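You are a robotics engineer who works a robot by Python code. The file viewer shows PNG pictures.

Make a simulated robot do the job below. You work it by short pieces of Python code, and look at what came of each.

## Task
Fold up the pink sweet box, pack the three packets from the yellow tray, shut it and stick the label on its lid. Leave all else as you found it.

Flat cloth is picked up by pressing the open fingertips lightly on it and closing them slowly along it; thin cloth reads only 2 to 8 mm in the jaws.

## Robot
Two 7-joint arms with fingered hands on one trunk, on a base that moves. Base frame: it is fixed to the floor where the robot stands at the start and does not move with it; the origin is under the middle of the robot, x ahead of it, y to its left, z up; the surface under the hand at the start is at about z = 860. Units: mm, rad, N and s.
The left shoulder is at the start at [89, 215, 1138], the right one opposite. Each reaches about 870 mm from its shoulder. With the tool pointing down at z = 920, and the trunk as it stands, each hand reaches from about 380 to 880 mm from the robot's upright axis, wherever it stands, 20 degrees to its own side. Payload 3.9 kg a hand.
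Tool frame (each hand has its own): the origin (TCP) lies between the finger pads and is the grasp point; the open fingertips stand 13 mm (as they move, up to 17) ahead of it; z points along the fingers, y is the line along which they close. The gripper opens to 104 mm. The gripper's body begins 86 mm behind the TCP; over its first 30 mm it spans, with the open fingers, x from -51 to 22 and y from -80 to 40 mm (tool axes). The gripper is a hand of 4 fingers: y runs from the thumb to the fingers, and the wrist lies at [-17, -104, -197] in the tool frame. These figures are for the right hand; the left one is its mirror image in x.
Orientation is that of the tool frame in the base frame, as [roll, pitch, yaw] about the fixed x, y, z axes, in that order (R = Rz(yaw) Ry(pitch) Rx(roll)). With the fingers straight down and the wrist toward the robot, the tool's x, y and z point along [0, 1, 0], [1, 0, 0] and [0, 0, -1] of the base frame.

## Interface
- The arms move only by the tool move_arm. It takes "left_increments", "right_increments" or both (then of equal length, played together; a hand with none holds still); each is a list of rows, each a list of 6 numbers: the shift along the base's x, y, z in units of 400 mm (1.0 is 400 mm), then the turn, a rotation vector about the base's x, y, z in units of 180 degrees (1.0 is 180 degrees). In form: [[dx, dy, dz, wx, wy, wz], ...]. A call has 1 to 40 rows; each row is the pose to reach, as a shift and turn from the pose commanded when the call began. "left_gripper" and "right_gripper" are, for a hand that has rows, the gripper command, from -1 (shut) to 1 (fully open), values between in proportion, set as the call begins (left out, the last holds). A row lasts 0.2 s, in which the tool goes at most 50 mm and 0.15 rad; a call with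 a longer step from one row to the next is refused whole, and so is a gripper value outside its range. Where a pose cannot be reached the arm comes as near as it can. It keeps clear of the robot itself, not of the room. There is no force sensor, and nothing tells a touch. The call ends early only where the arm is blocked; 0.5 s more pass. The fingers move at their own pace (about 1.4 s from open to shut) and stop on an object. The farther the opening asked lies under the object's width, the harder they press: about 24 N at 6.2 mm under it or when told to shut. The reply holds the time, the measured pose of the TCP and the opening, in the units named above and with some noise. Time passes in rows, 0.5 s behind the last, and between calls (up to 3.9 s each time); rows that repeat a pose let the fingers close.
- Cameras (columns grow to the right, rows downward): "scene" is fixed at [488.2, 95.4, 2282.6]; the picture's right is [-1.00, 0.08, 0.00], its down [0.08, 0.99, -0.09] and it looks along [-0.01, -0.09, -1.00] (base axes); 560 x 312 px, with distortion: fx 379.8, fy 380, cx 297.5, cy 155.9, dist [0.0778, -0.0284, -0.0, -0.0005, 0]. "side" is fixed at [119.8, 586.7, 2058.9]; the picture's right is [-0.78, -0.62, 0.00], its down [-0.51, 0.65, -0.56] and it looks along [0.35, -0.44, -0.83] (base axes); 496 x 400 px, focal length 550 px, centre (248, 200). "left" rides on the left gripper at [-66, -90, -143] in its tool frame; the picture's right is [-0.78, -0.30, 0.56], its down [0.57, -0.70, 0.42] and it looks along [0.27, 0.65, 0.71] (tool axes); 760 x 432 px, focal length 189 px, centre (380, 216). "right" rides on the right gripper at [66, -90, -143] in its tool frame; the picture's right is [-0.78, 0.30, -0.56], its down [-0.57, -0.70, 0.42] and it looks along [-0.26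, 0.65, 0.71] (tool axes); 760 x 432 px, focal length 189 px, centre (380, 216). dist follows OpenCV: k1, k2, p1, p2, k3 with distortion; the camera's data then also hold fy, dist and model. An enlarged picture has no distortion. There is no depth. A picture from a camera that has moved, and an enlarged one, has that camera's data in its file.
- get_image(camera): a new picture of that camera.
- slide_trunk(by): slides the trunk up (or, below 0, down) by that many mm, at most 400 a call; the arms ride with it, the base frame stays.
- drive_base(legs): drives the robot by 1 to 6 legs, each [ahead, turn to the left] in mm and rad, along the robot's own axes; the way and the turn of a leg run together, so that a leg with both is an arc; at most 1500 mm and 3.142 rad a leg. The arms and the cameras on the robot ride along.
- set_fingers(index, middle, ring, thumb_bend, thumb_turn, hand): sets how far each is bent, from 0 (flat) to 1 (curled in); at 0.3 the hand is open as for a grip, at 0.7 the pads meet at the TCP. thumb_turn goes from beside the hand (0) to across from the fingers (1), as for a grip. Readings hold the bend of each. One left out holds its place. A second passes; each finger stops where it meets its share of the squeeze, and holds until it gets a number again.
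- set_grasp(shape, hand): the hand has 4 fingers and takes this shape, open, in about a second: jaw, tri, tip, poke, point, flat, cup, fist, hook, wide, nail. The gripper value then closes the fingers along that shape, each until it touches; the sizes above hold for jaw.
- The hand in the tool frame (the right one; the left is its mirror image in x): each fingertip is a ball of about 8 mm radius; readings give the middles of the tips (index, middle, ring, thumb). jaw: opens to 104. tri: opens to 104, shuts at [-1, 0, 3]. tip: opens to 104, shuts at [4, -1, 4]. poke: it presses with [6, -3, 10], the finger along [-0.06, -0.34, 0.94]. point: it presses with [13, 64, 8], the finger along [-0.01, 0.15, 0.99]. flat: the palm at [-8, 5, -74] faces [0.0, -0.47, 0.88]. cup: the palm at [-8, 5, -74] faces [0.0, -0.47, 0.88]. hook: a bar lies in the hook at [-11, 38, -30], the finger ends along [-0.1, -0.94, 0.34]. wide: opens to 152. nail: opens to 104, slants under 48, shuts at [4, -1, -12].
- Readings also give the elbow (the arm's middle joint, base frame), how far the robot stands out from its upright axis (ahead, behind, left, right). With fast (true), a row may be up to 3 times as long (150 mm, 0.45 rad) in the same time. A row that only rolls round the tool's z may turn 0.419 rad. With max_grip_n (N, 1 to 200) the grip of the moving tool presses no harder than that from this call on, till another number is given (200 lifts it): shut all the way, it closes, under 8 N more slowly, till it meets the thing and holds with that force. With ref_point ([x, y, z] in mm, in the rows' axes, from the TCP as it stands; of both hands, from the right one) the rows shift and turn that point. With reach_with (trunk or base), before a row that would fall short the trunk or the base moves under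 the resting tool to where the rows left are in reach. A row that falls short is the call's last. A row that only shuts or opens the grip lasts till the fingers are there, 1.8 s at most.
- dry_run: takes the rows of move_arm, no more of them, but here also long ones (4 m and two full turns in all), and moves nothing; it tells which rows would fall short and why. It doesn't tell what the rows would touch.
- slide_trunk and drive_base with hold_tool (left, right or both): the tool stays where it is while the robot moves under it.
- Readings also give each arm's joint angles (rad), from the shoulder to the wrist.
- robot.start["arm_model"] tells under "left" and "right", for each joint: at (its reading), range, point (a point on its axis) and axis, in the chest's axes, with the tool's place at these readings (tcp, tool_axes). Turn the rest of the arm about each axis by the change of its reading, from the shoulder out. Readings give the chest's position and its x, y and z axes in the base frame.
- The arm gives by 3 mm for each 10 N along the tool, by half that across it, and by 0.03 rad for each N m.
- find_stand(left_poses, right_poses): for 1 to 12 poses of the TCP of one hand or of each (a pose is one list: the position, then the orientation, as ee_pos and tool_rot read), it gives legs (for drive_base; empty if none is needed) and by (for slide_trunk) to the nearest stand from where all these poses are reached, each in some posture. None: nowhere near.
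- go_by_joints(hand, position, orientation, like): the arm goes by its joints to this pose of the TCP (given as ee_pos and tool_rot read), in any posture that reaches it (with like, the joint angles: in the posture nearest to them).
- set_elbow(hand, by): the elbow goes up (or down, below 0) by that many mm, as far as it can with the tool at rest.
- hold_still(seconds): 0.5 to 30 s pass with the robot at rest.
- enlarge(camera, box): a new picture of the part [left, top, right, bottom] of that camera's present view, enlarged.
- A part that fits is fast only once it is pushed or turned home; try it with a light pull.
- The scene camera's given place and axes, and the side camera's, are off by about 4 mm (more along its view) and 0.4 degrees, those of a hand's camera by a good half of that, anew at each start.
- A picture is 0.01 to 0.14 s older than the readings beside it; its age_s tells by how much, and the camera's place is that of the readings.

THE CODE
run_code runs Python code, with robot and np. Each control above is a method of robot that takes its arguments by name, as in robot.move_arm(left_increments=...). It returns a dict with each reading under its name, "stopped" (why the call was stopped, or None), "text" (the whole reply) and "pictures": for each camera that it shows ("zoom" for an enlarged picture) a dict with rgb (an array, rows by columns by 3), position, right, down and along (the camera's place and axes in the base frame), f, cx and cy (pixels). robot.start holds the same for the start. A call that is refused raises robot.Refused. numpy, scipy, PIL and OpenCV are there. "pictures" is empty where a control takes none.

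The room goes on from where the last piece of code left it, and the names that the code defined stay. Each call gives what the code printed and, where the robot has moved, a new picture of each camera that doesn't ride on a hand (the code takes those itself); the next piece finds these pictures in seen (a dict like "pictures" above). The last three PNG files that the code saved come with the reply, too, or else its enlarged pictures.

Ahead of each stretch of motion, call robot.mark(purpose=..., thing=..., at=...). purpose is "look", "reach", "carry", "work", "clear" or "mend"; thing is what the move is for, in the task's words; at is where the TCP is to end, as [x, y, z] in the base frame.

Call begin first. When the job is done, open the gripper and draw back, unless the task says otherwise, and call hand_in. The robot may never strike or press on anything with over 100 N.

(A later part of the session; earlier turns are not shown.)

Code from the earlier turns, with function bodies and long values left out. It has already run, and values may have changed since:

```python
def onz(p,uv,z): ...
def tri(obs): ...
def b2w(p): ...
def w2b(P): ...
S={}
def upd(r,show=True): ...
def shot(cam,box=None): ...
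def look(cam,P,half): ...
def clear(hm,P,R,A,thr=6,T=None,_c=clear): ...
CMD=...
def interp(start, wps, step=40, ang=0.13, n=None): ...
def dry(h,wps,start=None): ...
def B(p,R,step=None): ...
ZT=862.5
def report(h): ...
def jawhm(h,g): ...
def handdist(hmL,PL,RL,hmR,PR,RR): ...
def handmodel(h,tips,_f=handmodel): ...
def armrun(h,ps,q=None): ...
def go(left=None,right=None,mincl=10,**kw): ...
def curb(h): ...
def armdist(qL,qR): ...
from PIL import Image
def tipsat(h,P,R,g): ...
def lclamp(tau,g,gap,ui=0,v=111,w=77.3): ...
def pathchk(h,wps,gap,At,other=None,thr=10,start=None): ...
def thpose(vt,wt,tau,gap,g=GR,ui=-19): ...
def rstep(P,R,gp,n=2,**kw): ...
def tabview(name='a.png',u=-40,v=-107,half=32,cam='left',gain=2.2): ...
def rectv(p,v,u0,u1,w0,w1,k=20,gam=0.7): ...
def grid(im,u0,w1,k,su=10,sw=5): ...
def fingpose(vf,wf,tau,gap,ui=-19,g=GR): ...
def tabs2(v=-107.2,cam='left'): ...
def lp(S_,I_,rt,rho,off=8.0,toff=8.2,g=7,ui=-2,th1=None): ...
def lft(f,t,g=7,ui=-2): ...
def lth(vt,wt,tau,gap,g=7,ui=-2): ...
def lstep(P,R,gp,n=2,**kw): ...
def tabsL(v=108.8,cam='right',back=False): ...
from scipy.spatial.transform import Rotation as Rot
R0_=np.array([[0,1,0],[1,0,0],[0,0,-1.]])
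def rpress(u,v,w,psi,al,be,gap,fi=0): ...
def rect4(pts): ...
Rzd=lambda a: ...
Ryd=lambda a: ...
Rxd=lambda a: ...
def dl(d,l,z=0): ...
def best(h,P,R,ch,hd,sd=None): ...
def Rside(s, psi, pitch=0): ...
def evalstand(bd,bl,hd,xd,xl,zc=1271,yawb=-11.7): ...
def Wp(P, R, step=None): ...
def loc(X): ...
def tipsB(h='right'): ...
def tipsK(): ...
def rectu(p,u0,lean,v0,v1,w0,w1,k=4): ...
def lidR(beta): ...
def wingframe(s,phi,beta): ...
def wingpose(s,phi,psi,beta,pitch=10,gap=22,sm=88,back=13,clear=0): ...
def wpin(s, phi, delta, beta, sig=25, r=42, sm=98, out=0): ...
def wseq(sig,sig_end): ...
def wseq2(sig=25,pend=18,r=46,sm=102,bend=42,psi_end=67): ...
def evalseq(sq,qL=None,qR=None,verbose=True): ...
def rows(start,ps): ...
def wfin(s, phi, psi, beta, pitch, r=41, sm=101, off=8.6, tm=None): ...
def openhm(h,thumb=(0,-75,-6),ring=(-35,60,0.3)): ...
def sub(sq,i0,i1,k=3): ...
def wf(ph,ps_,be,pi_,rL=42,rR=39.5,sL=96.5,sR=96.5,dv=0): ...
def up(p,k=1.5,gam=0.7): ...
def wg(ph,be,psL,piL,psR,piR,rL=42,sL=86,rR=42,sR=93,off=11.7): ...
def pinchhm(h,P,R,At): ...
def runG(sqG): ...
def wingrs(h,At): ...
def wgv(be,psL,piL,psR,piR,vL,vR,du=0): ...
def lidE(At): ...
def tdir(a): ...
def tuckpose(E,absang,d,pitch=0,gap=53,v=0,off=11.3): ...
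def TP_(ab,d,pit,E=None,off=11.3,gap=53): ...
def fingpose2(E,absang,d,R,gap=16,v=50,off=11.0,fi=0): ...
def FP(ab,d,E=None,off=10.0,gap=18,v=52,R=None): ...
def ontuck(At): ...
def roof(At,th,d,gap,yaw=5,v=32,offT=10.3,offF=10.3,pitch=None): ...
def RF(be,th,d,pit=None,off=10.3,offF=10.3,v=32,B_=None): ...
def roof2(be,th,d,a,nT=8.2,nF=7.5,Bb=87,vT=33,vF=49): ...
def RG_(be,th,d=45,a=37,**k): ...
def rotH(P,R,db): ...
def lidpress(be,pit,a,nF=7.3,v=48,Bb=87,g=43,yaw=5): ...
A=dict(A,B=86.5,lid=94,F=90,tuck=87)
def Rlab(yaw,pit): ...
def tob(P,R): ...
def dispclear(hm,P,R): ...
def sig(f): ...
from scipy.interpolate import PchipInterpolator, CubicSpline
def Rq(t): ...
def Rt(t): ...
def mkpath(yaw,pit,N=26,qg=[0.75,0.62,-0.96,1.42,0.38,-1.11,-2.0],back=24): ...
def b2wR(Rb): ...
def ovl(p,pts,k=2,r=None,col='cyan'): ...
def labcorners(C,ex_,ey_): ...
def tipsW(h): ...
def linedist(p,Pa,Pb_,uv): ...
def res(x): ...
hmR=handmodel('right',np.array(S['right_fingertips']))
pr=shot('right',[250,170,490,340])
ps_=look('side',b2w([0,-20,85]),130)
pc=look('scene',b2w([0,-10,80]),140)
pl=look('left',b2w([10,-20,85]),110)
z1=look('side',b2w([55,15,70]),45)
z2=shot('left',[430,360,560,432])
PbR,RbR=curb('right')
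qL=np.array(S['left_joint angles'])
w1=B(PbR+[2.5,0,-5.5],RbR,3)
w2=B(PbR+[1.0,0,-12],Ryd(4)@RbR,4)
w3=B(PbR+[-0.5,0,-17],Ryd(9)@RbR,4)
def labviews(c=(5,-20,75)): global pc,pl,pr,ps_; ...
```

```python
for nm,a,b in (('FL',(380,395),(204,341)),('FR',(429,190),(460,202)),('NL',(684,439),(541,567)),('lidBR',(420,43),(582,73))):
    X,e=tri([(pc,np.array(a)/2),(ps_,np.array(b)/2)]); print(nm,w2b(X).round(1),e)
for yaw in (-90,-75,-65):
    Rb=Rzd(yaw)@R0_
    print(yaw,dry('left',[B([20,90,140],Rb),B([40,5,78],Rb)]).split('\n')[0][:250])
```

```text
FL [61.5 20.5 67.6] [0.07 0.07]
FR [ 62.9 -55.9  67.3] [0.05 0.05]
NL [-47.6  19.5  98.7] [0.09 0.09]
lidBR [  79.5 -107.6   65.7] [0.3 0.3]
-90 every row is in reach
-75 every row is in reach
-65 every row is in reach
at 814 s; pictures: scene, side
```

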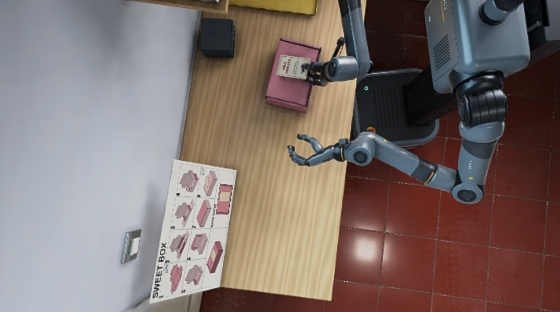

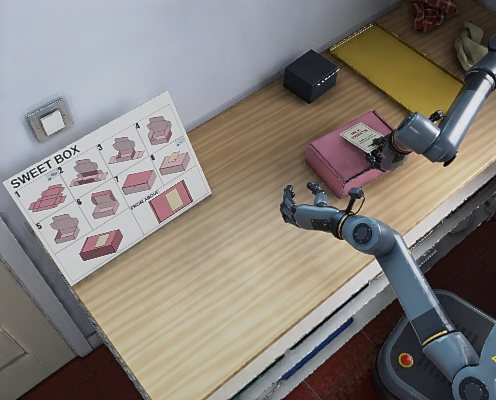

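```python
PL0,RL0=curb('left'); PRn,RRn=curb('right'); qR=np.array(S['right_joint angles'])
RLp=Rzd(-80)@R0_
Pw,Rw=B([43,-17,102],RLp)
o,qt=armrun('left',interp(CMD['left'],[B([20,90,140],RLp),(Pw,Rw)])); print(qt.round(2))
angL=Rot.from_matrix(RLp@RL0.T).magnitude(); n=int(np.ceil(angL/0.145)); print(np.degrees(angL),n)
rv=Rot.from_matrix(RLp@RL0.T).as_rotvec()
spl=PchipInterpolator([0,0.35,0.7,0.9,1],np.array([PL0,[-10,190,170],[35,85,155],[43,10,125],[43,-17,102]]))
pthL=[(spl(t),Rot.from_rotvec(rv*t).as_matrix()@RL0) for t in np.arange(1,n+1)/n]
q=np.array(S['left_joint angles']); hmL=jawhm('left',24)
for P,R in pthL:
    o,q=armrun('left',[B(P,R)],q); c=clear(hmL,P,R,A,40)
    print(P.round(0),handdist(hmL,P,R,hmR,PRn,RRn),armdist(q,qR),round(min(c.values())) if c else None,o[0][0],float(o[0][1]),q.round(1))
print(robot.dry_run(left_increments=rows(CMD['left'],[B(*p) for p in pthL]))['text'])
```

```text
[ 1.39  0.54 -1.62  0.99 -0.75  0.95  1.77]
162.49451338489033 20
[-62. 244. 155.] (153, 'cam', 'wrist') 154 None 146 0.38 [-0.2  0.8 -0.3  2.1 -0.  -0.5  2.2]
[-53. 237. 159.] (151, 'cam', 'wrist') 159 None 150 0.41 [-0.1  0.8 -0.3  2.1  0.1 -0.5  2.1]
[-43. 229. 163.] (148, 'cam', 'wrist') 166 None 153 0.44 [-0.1  0.9 -0.4  2.1  0.2 -0.4  2. ]
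[-34. 220. 166.] (145, 'cam', 'wrist') 172 None 155 0.47 [-0.   1.  -0.4  2.   0.3 -0.3  1.9]
[-26. 211. 168.] (142, 'cam', 'wrist') 177 None 159 0.51 [ 0.1  1.1 -0.5  2.   0.4 -0.2  1.8]
[-18. 201. 170.] (139, 'cam', 'wrist') 181 None 162 0.55 [ 0.2  1.2 -0.7  2.   0.4 -0.1  1.7]
[-10. 190. 170.] (135, 'cam', 'wrist') 184 None 166 0.59 [ 0.4  1.3 -0.9  1.9  0.5  0.   1.6]
[ -2. 178. 170.] (131, 'cam', 'wrist') 186 None 169 0.64 [ 0.6  1.3 -1.1  1.9  0.5  0.1  1.6]
[  5. 165. 168.] (126, 'cam', 'wrist') 188 None 172 0.7 [ 0.8  1.3 -1.3  1.8  0.5  0.2  1.6]
[ 13. 150. 167.] (119, 'cam', 'wrist') 190 None 174 0.77 [ 1.   1.3 -1.5  1.7  0.4  0.3  1.6]
[ 20. 135. 164.] (113, 'cam', 'wrist') 191 None 178 0.85 [ 1.1  1.2 -1.6  1.7  0.3  0.4  1.7]
[ 26. 119. 162.] (105, 'cam', 'wrist') 189 None 183 0.86 [ 1.2  1.2 -1.7  1.6  0.2  0.4  1.7]
[ 31. 102. 158.] (98, 'cam', 'wrist') 184 None 190 0.81 [ 1.3  1.1 -1.8  1.5  0.1  0.5  1.7]
[ 35.  85. 155.] (90, 'cam', 'wrist') 176 None 198 0.78 [ 1.4  1.  -1.8  1.4  0.   0.6  1.7]
[ 38.  67. 150.] (81, 'cam', 'wrist') 167 None 205 0.76 [ 1.4  0.9 -1.8  1.4 -0.1  0.6  1.7]
[ 40.  47. 143.] (72, 'cam', 'wrist') 156 None 211 0.76 [ 1.4  0.9 -1.8  1.3 -0.2  0.7  1.8]
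[ 42.  27. 134.] (63, 'cam', 'ring') 147 None 216 0.76 [ 1.4  0.8 -1.8  1.2 -0.3  0.7  1.8]
[ 43.  10. 125.] (55, 'cam', 'ring') 135 None 220 0.76 [ 1.5  0.7 -1.8  1.2 -0.4  0.8  1.7]
[ 43.  -4. 114.] (48, 'cam', 'ring') 122 33 222 0.77 [ 1.5  0.6 -1.8  1.1 -0.5  0.8  1.7]
[ 43. -17. 102.] (43, 'cam', 'ring') 107 21 223 0.78 [ 1.5  0.5 -1.8  1.  -0.6  0.9  1.7]
every row is in reach
left fingertips at the last pose, as now bent (base frame): [[482.0, -382.0, 960.0], [502.0, -386.0, 960.0], [521.0, -415.0, 964.0], [499.0, -338.0, 961.0]]
at 814 s; pictures: scene, side
```

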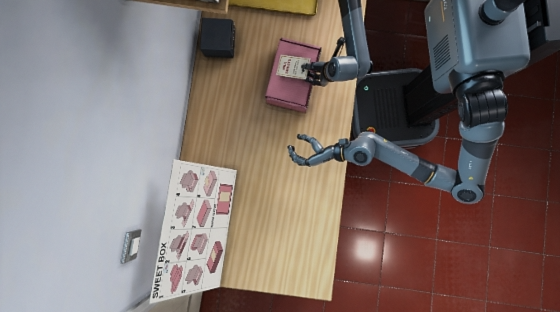

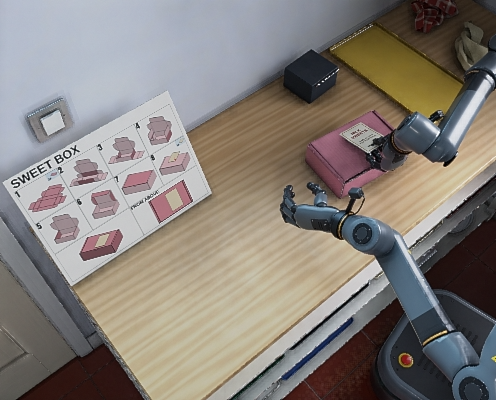

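```python
robot.mark(purpose="reach",thing="label",at=[float(x) for x in b2w([43,-17,94])])
r=go(left=[B(P,R,50) for P,R in pthL]+[B([43,-17,95],RLp)],lg=24,ang=0.149)
print(S['left_fingertips'])
def labviews(c=(5,-20,75)):
    global pr,ps_,pc,pl
    pr=look('right',b2w(c),80); ps_=look('side',b2w(c),110); pc=look('scene',b2w(c),120); pl=look('left',b2w(c),80)
    im=Image.new('RGB',(992+1120,800),'white'); im.paste(up(ps_,2),(0,0)); im.paste(up(pc,2),(992,0)); im.save('a.png')
    up(pr,1.5).save('b.png'); up(pl,1.5).save('c.png')
labviews((25,-20,72))
```

```text
left arm over table 146 margin 0.38
t 819.2 rows 21
left tcp [ 41.7 -13.7  93.2] err [-1.3  3.3 -1.8] [-0.1  0.3 -0. ] gap 23.5 tips [[36.2, -34.9, 88.6], [55.7, -30.4, 89.1], [75.5, -28.0, 93.4], [37.0, 6.6, 90.4]] q [ 1.39  0.53 -1.65  0.98 -0.72  0.94  1.74]
[[-9.0, 19.9, 4.7], [11.0, 18.9, 4.1], [30.9, 19.9, -0.3], [-1.1, -20.8, 2.8]]
at 819 s; pictures: scene, side, b.png, c.png
```

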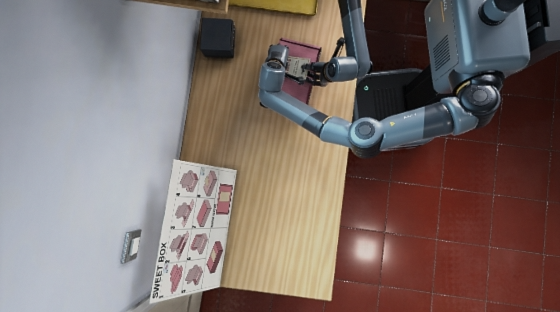

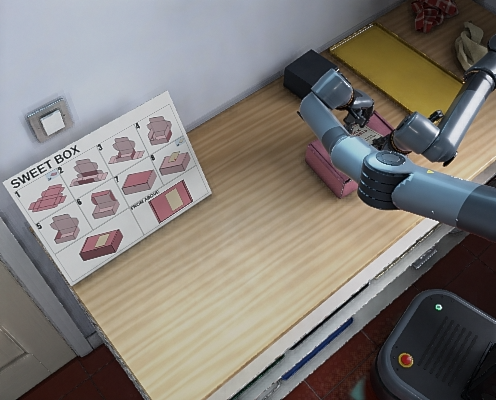

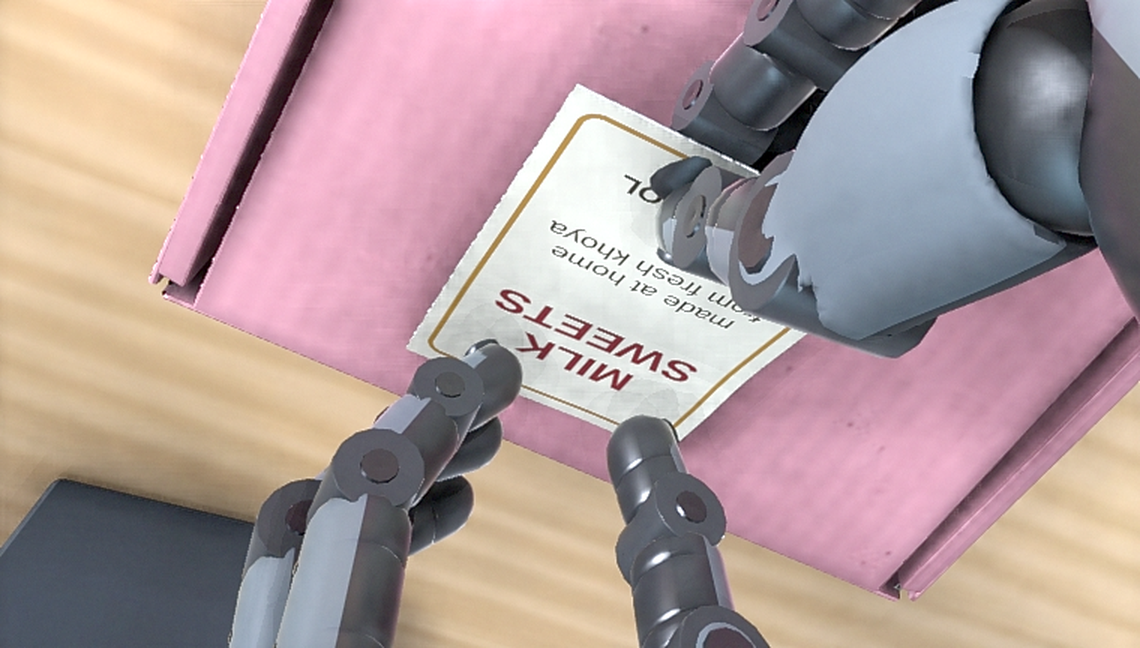

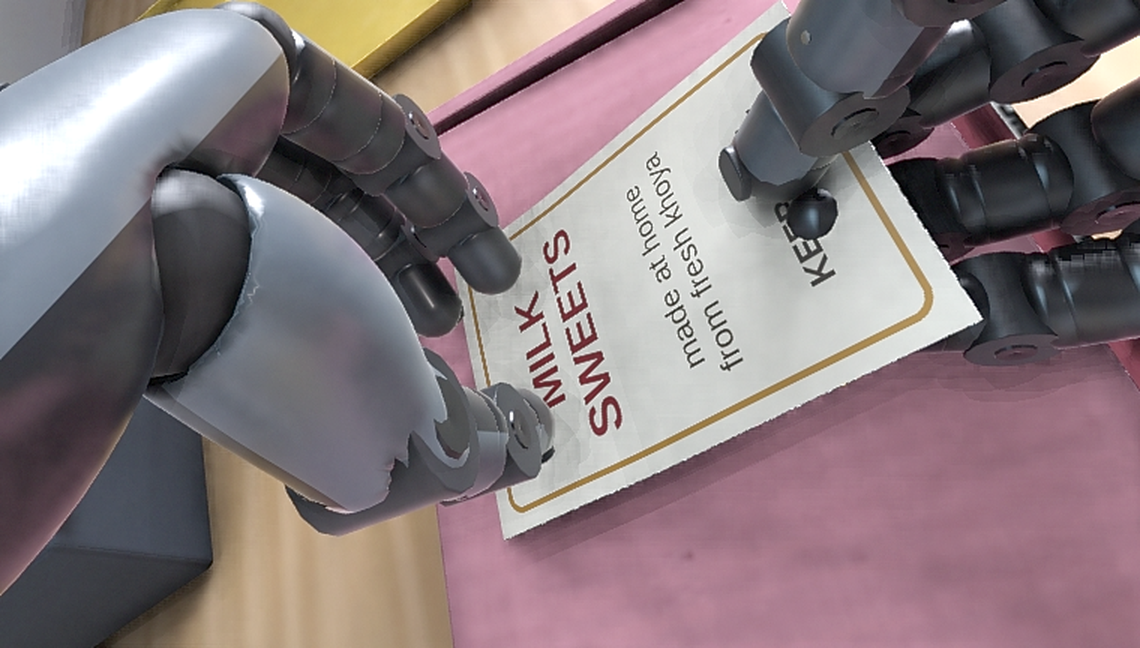

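```python
robot.mark(purpose="work",thing="label",at=[float(x) for x in b2w([44,-18,79])])
r=go(left=[B([45,-21,87],RLp,5),B([45,-21,79.5],RLp,3)],hold=1)
print(S['left_fingertips'])
labviews((15,-20,72))
```

```text
left arm over table 201 margin 0.89
t 820.6 rows 6
left tcp [ 42.8 -19.2  81.8] err [-2.2  1.8  2.3] [-0.1  0.3 -0. ] gap 23.7 tips [[37.4, -40.4, 77.2], [56.9, -35.9, 77.6], [76.7, -33.5, 81.9], [38.1, 1.1, 79.0]] q [ 1.37  0.5  -1.66  0.95 -0.72  0.93  1.73]
[[-9.0, 19.9, 4.7], [11.0, 18.9, 4.1], [30.9, 19.9, -0.3], [-1.1, -20.8, 2.8]]
at 821 s; pictures: scene, side, b.png, c.png
```

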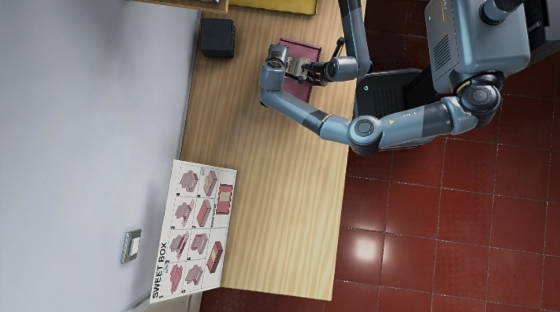

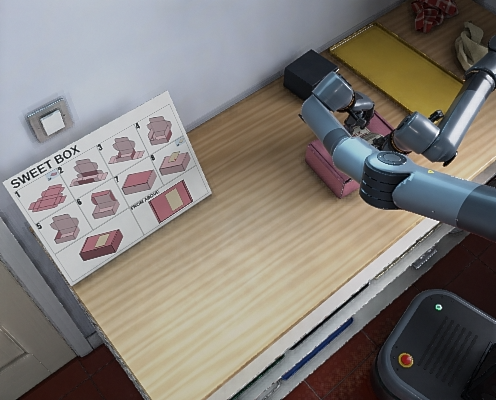

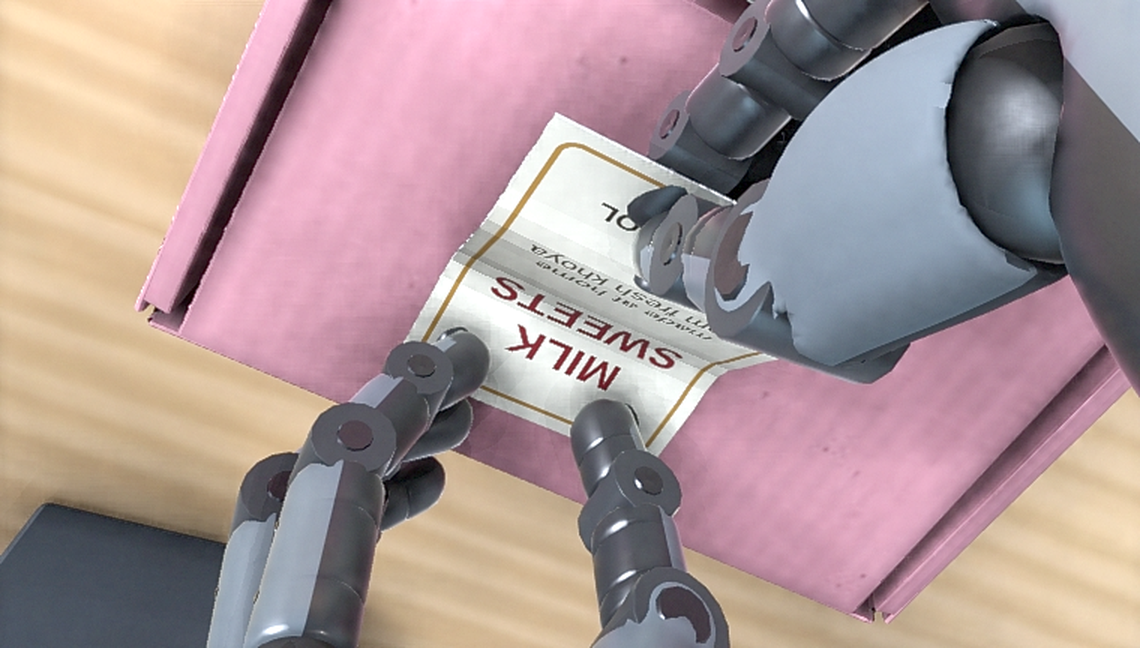

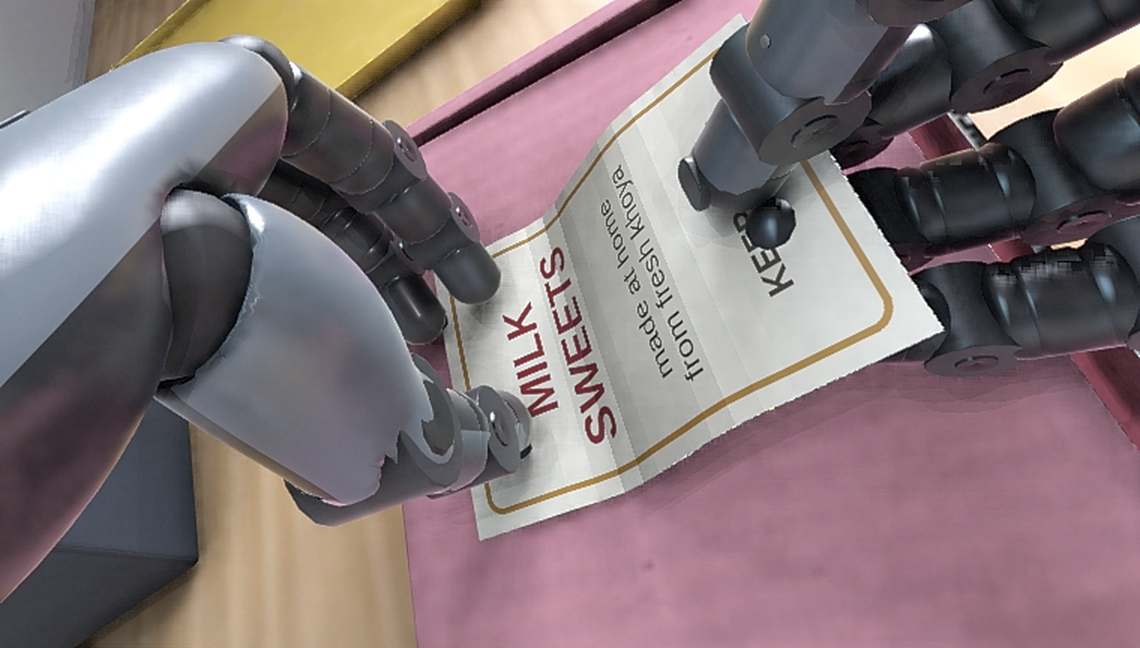

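```python
for nm,uv in (('FL',(481,540)),('bend L',(632,492)),('bend R',(549,215)),('far edge mid',(443,345)),('lid back',(402,510)),('lid back2',(416,645))):
    print(nm,w2b(onz(pl,np.array(uv)/1.5,ZT+66.5)).round(1))
for nm,uv in (('bend L',(718,377)),('bend R',(452,262)),('far edge mid',(480,402)),('far edge',(570,443)),('lid back R',(180,333)),('lid back L',(855,615)),('left edge',(660,453)),('right edge',(407,340))):
    print(nm,w2b(onz(pr,np.array(uv)/1.5,ZT+66.5)).round(1))
im=Image.open('a.png'); im.resize((1584,600)).save('a.png')
```

```text
FL [54.  19.6 66.5]
bend L [14.1 19.7 66.5]
bend R [ 14.9 -57.2  66.5]
far edge mid [ 56.  -33.1  66.5]
lid back [76.2  6.6 66.5]
lid back2 [76.2 37.5 66.5]
bend L [14.7 22.2 66.5]
bend R [ 17.1 -52.9  66.5]
far edge mid [ 54.6 -27.6  66.5]
far edge [55.3 -0.2 66.5]
lid back R [  73.2 -103.6   66.5]
lid back L [ 73.1 106.1  66.5]
left edge [45.9 22.6 66.5]
right edge [ 45.3 -52.7  66.5]
at 821 s; pictures: a.png
```

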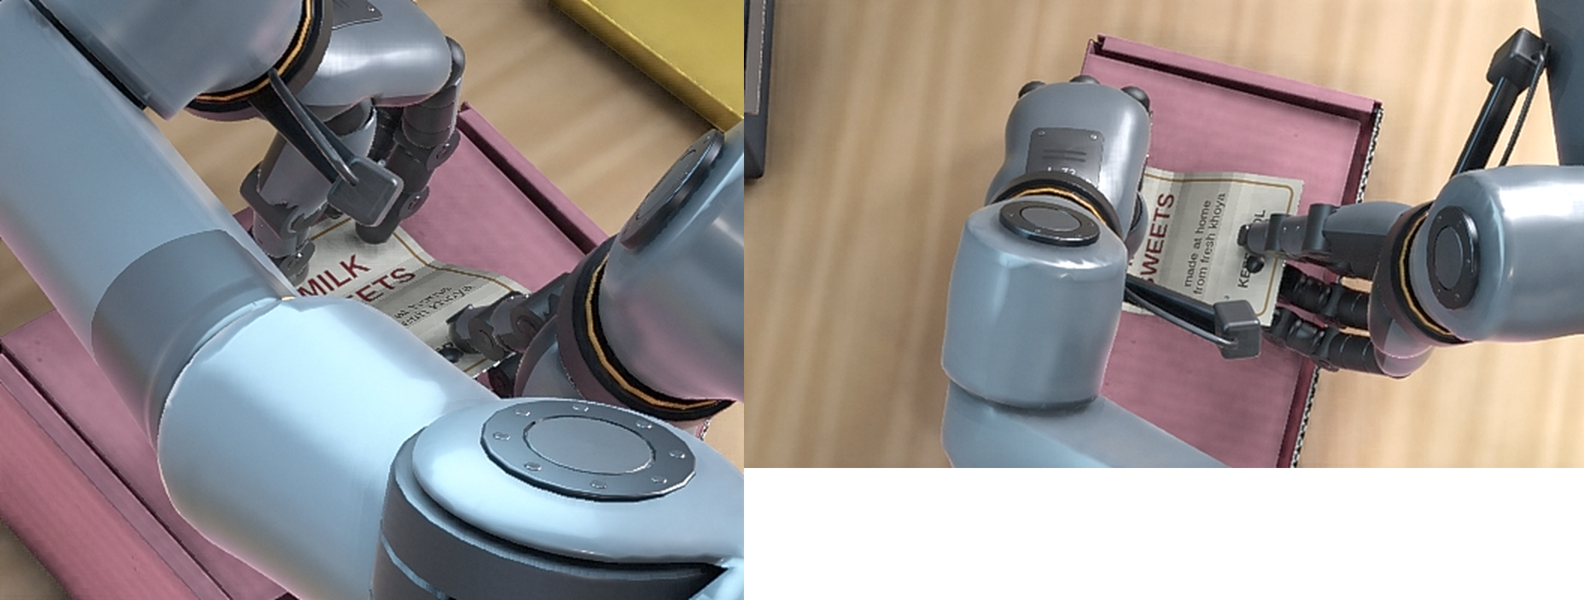

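```python
PRn,RRn=curb('right'); PLn,RLn=curb('left'); hmL=handmodel('left',np.array(S['left_fingertips'])); hm14=jawhm('right',14)
print(PRn)
RRo=Rzd(12)@RRn
spR=[(PRn+[0,0,1.5],RRn),(PRn+[-8,0,5],RRn),(PRn+[-20,0,9],RRn),(PRn+[-36,-2,13],RRn),(PRn+[-50,-18,22],Rzd(2)@RRn),(PRn+[-55,-55,35],Rzd(5)@RRn),(PRn+[-50,-100,48],Rzd(8)@RRn),(PRn+[-42,-145,56],Rzd(11)@RRn),(PRn+[-36,-180,60],RRo)]
q=np.array(S['right_joint angles']); qL=np.array(S['left_joint angles'])
for P,R in spR:
    o,q=armrun('right',[B(P,R)],q); c=clear(hm14,P+[-3.5,-1,-2.2],R,A,15)
    print(P.round(0),handdist(hmL,PLn,RLn,hm14,P,R),armdist(qL,q),{k:v for k,v in sorted(c.items(),key=lambda x:x[1])[:2]},o[0][0],float(o[0][1]),q.round(1))
print(robot.dry_run(right_increments=rows(CMD['right'],[B(*p) for p in spR]))['text'])
for P in ([-45,-20,76],[-45,-40,76],[-45,0,76]):
    o,qq=armrun('left',interp(CMD['left'],[B(P,RLn)])); print(handdist(hmL,np.array(P),RLn,hm14,*spR[-1]),armdist(qq,q),qq.round(2),o[-1])
```

```text
[-37.3 -18.8 101.2]
[-37. -19. 103.] (38, 'cam', 'ring') 100 {'ring2-lid': 5.8, 'ring2-F': 6.5} 229 0.35 [ 1.2  0.6 -1.5  2.   0.9 -1.7 -1. ]
[-45. -19. 106.] (44, 'cam', 'ring') 102 {'ring2-F': 8.4, 'ring2-lid': 9.5} 234 0.39 [ 1.3  0.6 -1.5  2.   0.9 -1.6 -0.9]
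[-57. -19. 110.] (54, 'cam', 'ring') 107 {'ring2-F': 13.4, 'middle2-F': 14.8} 239 0.43 [ 1.4  0.6 -1.6  2.1  1.  -1.6 -0.9]
[-73. -21. 114.] (70, 'cam', 'ring') 114 {} 244 0.4 [ 1.4  0.6 -1.7  2.1  1.  -1.6 -0.8]
[-87. -37. 123.] (91, 'cam', 'ring') 138 {} 254 0.3 [ 1.5  0.7 -1.7  2.2  1.  -1.5 -0.7]
[-92. -74. 136.] (102, 'index1', 'th3') 180 {} 267 0.13 [ 1.5  0.8 -1.7  2.4  1.  -1.5 -0.8]
[ -87. -119.  149.] (112, 'index1', 'th3') 227 {} 277 0.0 [ 1.   1.  -1.4  2.5  0.8 -1.8 -1.1]
[ -79. -164.  157.] (130, 'index1', 'ring3') 255 {} 175 0.0 [ 0.3  0.7 -0.9  2.5  0.3 -2.  -1.7]
[ -73. -199.  161.] (147, 'index1', 'ring3') 253 {} 272 0.02 [-0.2 -0.1 -0.6  2.4 -0.5 -2.  -2.6]
right hand would fall short: row 8, 9 (row 8: joint 4, 6 at its end (1 is at the shoulder); short by 23.0 mm and 0.035 rad; another posture of the arm reaches the last pose; with reach_with the robot looks for a place from which the rows are in reach)
right fingertips at the last pose, as now bent (base frame): [[327.0, -502.0, 1016.0], [330.0, -484.0, 1014.0], [329.0, -463.0, 1009.0], [332.0, -494.0, 1026.0]]
(100, 'index1', 'ring3') 210 [ 1.33  0.77 -1.64  1.43 -0.9   0.76  1.92] (199, np.float64(0.92), 0)
(81, 'index1', 'ring3') 195 [ 1.35  0.73 -1.66  1.43 -0.91  0.73  1.96] (199, np.float64(0.91), 0)
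(120, 'index1', 'ring3') 225 [ 1.31  0.81 -1.63  1.43 -0.89  0.78  1.87] (198, np.float64(0.94), 0)
at 821 s; pictures: scene, side
```

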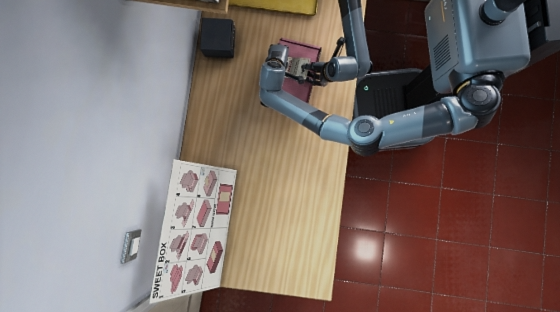

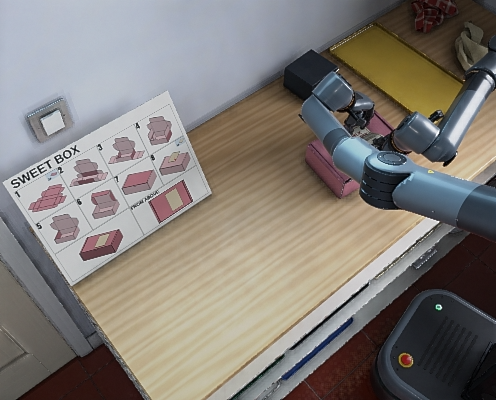

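```python
wps=[B(PRn+[0,0,1],RRn),B(PRn+[0,0,2],RRn),B(PRn+[-2,0,2.5],RRn),B(PRn+[-9,0,5],RRn),B(PRn+[-20,0,9],RRn),B(PRn+[-33,-1,12],RRn),B(PRn+[-45,-8,17],Ryd(2)@RRn)]
robot.mark(purpose="clear",thing="label",at=[float(x) for x in wps[-1][0]])
r=go(right=wps,rg=15)
report('left')
labviews((-10,-20,72))
im=Image.open('a.png'); im.resize((1584,600)).save('a.png')
```

```text
right arm over table 229 margin 0.35
t 822.6 rows 7
right tcp [-84.7 -26.8 116.1] err [-2.4 -0.  -2.1] [ 0.2 -0.1 -0.3] gap 15.4 tips [[-89.8, -33.8, 101.6], [-87.9, -15.4, 101.8], [-88.7, 4.8, 101.5], [-74.5, -28.4, 128.4]] q [ 1.11  0.57 -1.4   2.12  0.85 -1.79 -0.93]
left tcp [ 42.7 -19.6  80.2] err [-2.3  1.4  0.7] [-0.1  0.3  0. ] gap 25.1 tips [[37.3, -40.8, 75.6], [57.2, -37.6, 76.5], [76.6, -33.8, 80.4], [38.0, 0.7, 77.4]] q [ 1.37  0.5  -1.65  0.95 -0.72  0.93  1.73]
at 823 s; pictures: scene, side, b.png, c.png, a.png
```

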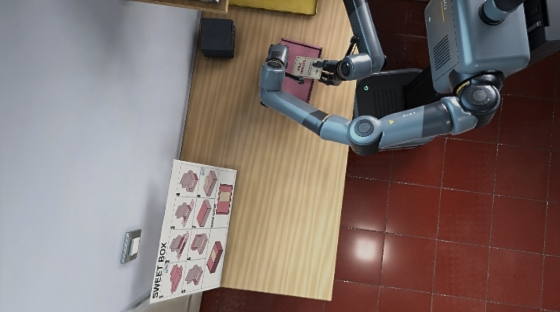

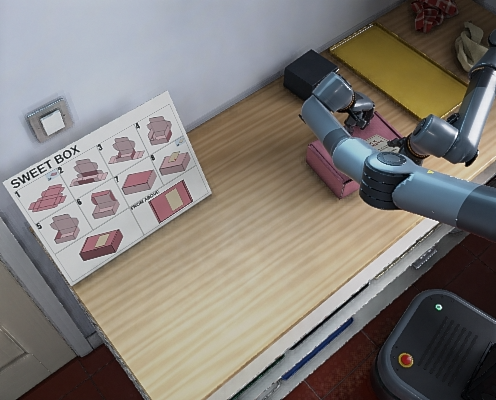

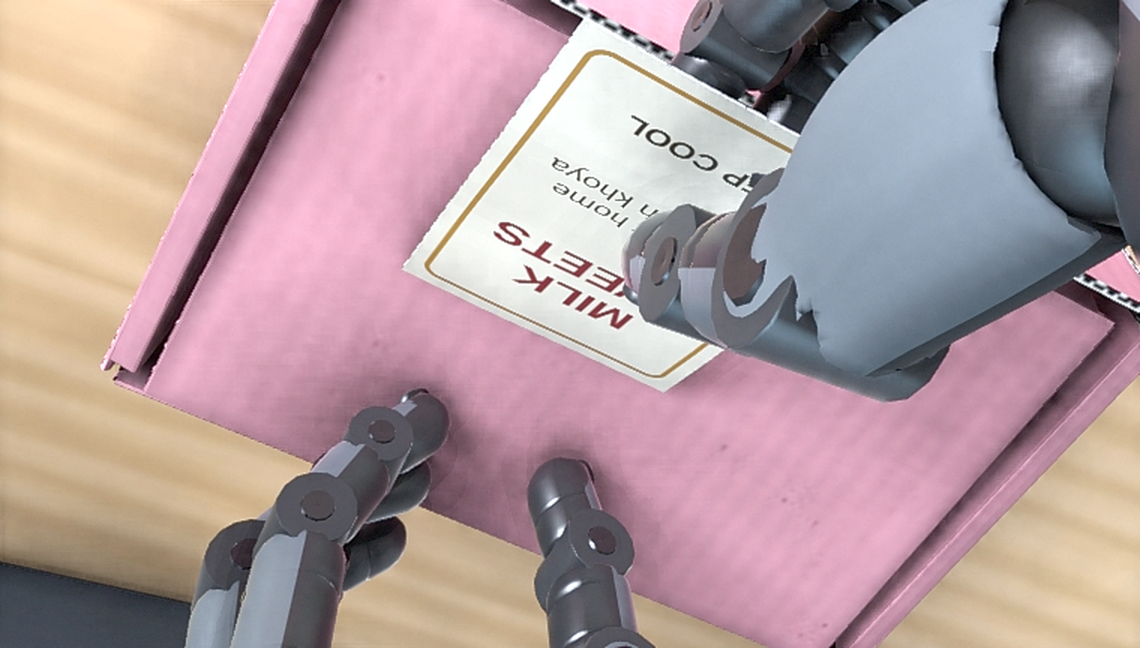

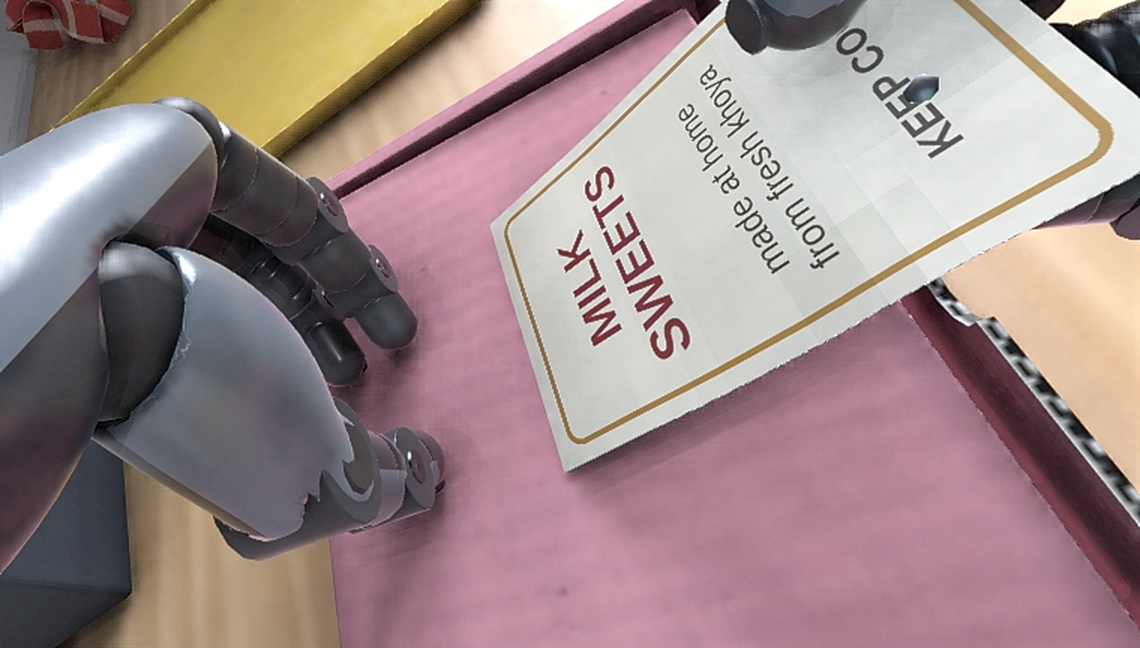

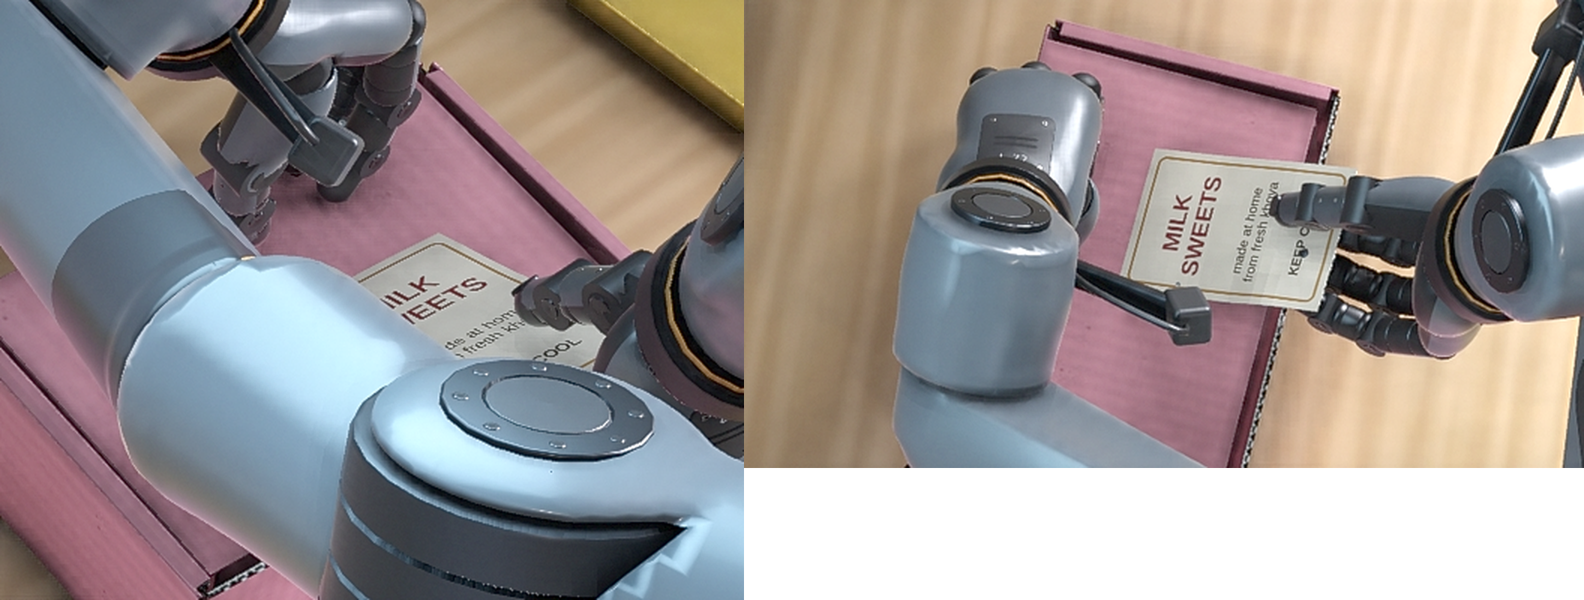

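```python
for nm,uv in (('lid back R',(147,394)),('lid back L',(835,645)),('lid front L',(1112,325)),('FR',(403,267)),('FL',(665,391))):
    print('R',nm,w2b(onz(pr,np.array(uv)/1.5,ZT+66.5)).round(1))
for nm,uv in (('FL',(567,471)),('FR',(490,226)),('lid back',(330,540)),('lid back2',(340,645))):
    print('L',nm,w2b(onz(pl,np.array(uv)/1.5,ZT+66.5)).round(1))
for nm,a,b in (('FL',(567,471),(665,391)),('FR',(490,226),(403,267))):
    X,e=tri([(pl,np.array(a)/1.5),(pr,np.array(b)/1.5)]); print(nm,w2b(X).round(1),e)
print(S['right_bend'],S['right_fingertips'])
z=look('left',b2w([-80,-15,108]),55); z2=look('right',b2w([-85,-25,108]),45); z3=look('scene',b2w([-60,-20,100]),80)
up(z,1.5).save('a.png'); up(z2,1.5).save('b.png'); up(z3,2).save('c.png')
```

```text
R lid back R [  69.7 -104.1   66.5]
R lid back L [ 61.2 104.6  66.5]
R lid front L [-74.4 100.9  66.5]
R FR [ -0.2 -63.2  66.5]
R FL [ 1.7 12.2 66.5]
L FL [ 3.7 10.8 66.5]
L FR [  2.6 -64.   66.5]
L lid back [72.9  7.3 66.5]
L lid back2 [73.3 32.8 66.5]
FL [ 2.7 11.6 66.8] [1.14 1.14]
FR [  1.9 -63.6  65.6] [1.18 1.18]
[0.64, 0.65, 0.64, 0.64, 1.0] [[7.3, 14.7, 4.1], [-11.1, 14.6, 3.0], [-31.0, 16.4, -0.4], [0.3, -15.8, 2.6]]
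at 823 s; pictures: a.png, b.png, c.png
```

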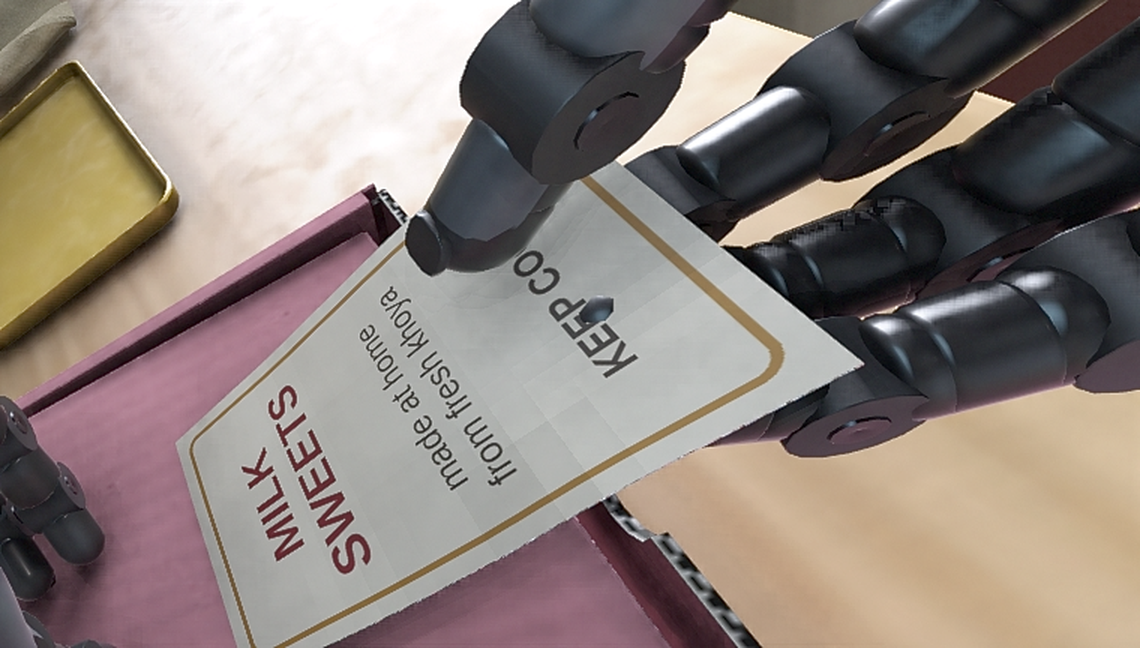

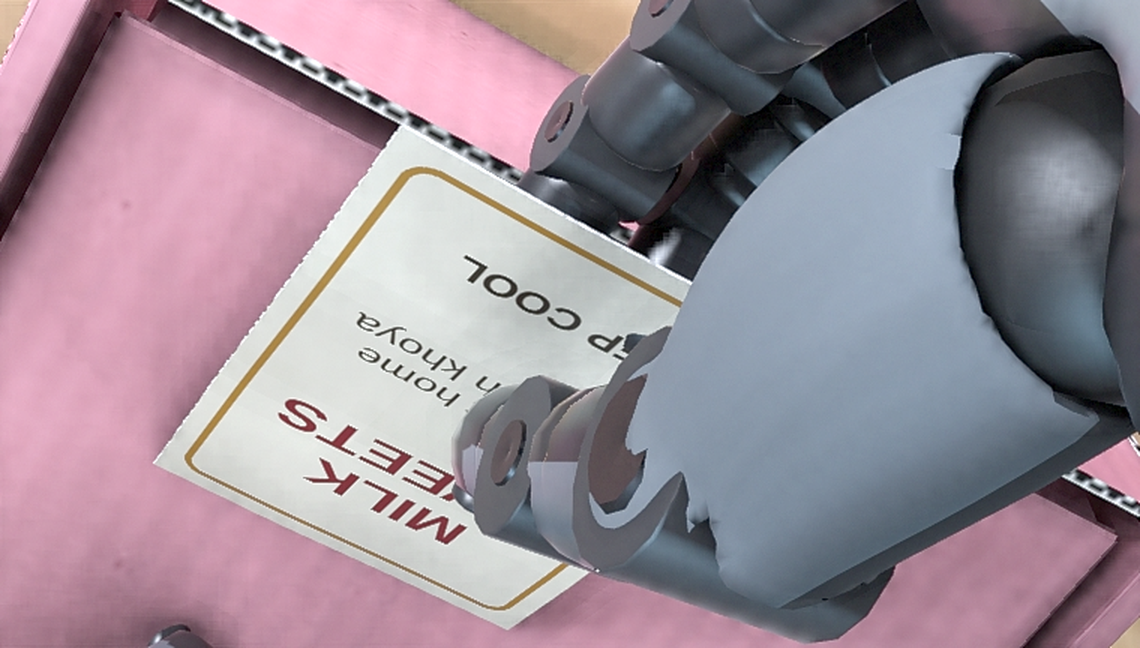

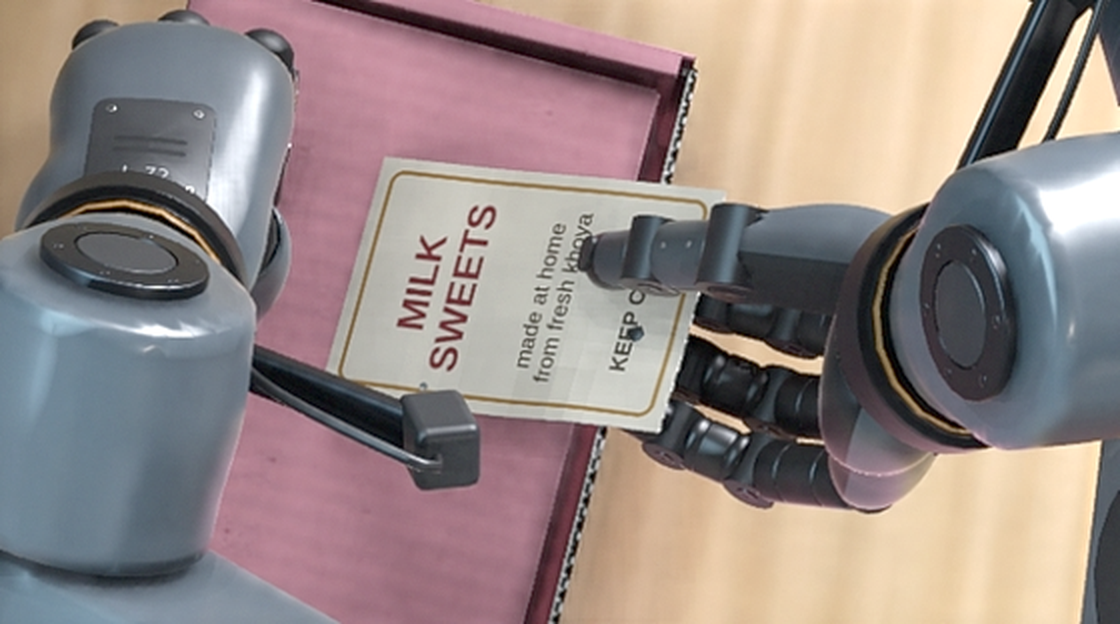

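```python
robot.mark(purpose="mend",thing="label",at=[float(x) for x in S['right_ee_pos']])
r=robot.set_fingers(index=0.715,middle=0.715,ring=0.655,thumb_bend=0.715,hand='right'); upd(r,False)
print(S['right_bend'],S['right_fingertips'],S['right_finger_gap'],r['stopped'])
PRn,RRn=curb('right'); PLn,RLn=curb('left')
robot.mark(purpose="mend",thing="label",at=[float(x) for x in b2w([-58,-22,120])])
r=go(left=[B([45,-21,90],RLp),B([44,-20,97],RLp),B([43,-19,100],RLp)],right=[B(PRn+[4,1,2],Ryd(-3)@RRn),B(PRn+[14,3,3],Ryd(-7)@RRn),B(PRn+[24,5,2],Ryd(-10)@RRn)],hold=1)
labviews((-10,-20,72))
im=Image.open('a.png'); im.resize((1584,600)).save('a.png')
```

```text
[0.71, 0.71, 0.65, 0.7, 1.0] [[6.6, 5.3, 3.2], [-11.3, 4.8, 3.5], [-30.7, 15.1, 0.5], [1.4, -7.6, 3.1]] 0.2 None
left arm over table 211 margin 0.91
right arm over table 228 margin 0.32
t 825.1 rows 4
left tcp [ 41.7 -18.  100.2] err [-1.3  1.   0.2] [-0.1  0.3  0. ] gap 24.4 tips [[36.3, -39.2, 95.5], [56.1, -34.9, 97.3], [75.6, -32.2, 100.3], [37.0, 2.3, 97.3]] q [ 1.4   0.54 -1.65  1.   -0.72  0.94  1.76]
right tcp [-61.4 -21.2 118.3] err [-3.1  0.6 -1.9] [-0.   0.3 -0.1] gap 0.2 tips [[-61.3, -27.9, 112.2], [-58.2, -10.3, 112.5], [-61.8, 9.9, 103.9], [-56.8, -24.2, 124.9]] q [ 1.15  0.55 -1.5   2.07  0.7  -1.8  -0.9 ]
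at 825 s; pictures: scene, side, b.png, c.png, a.png
```

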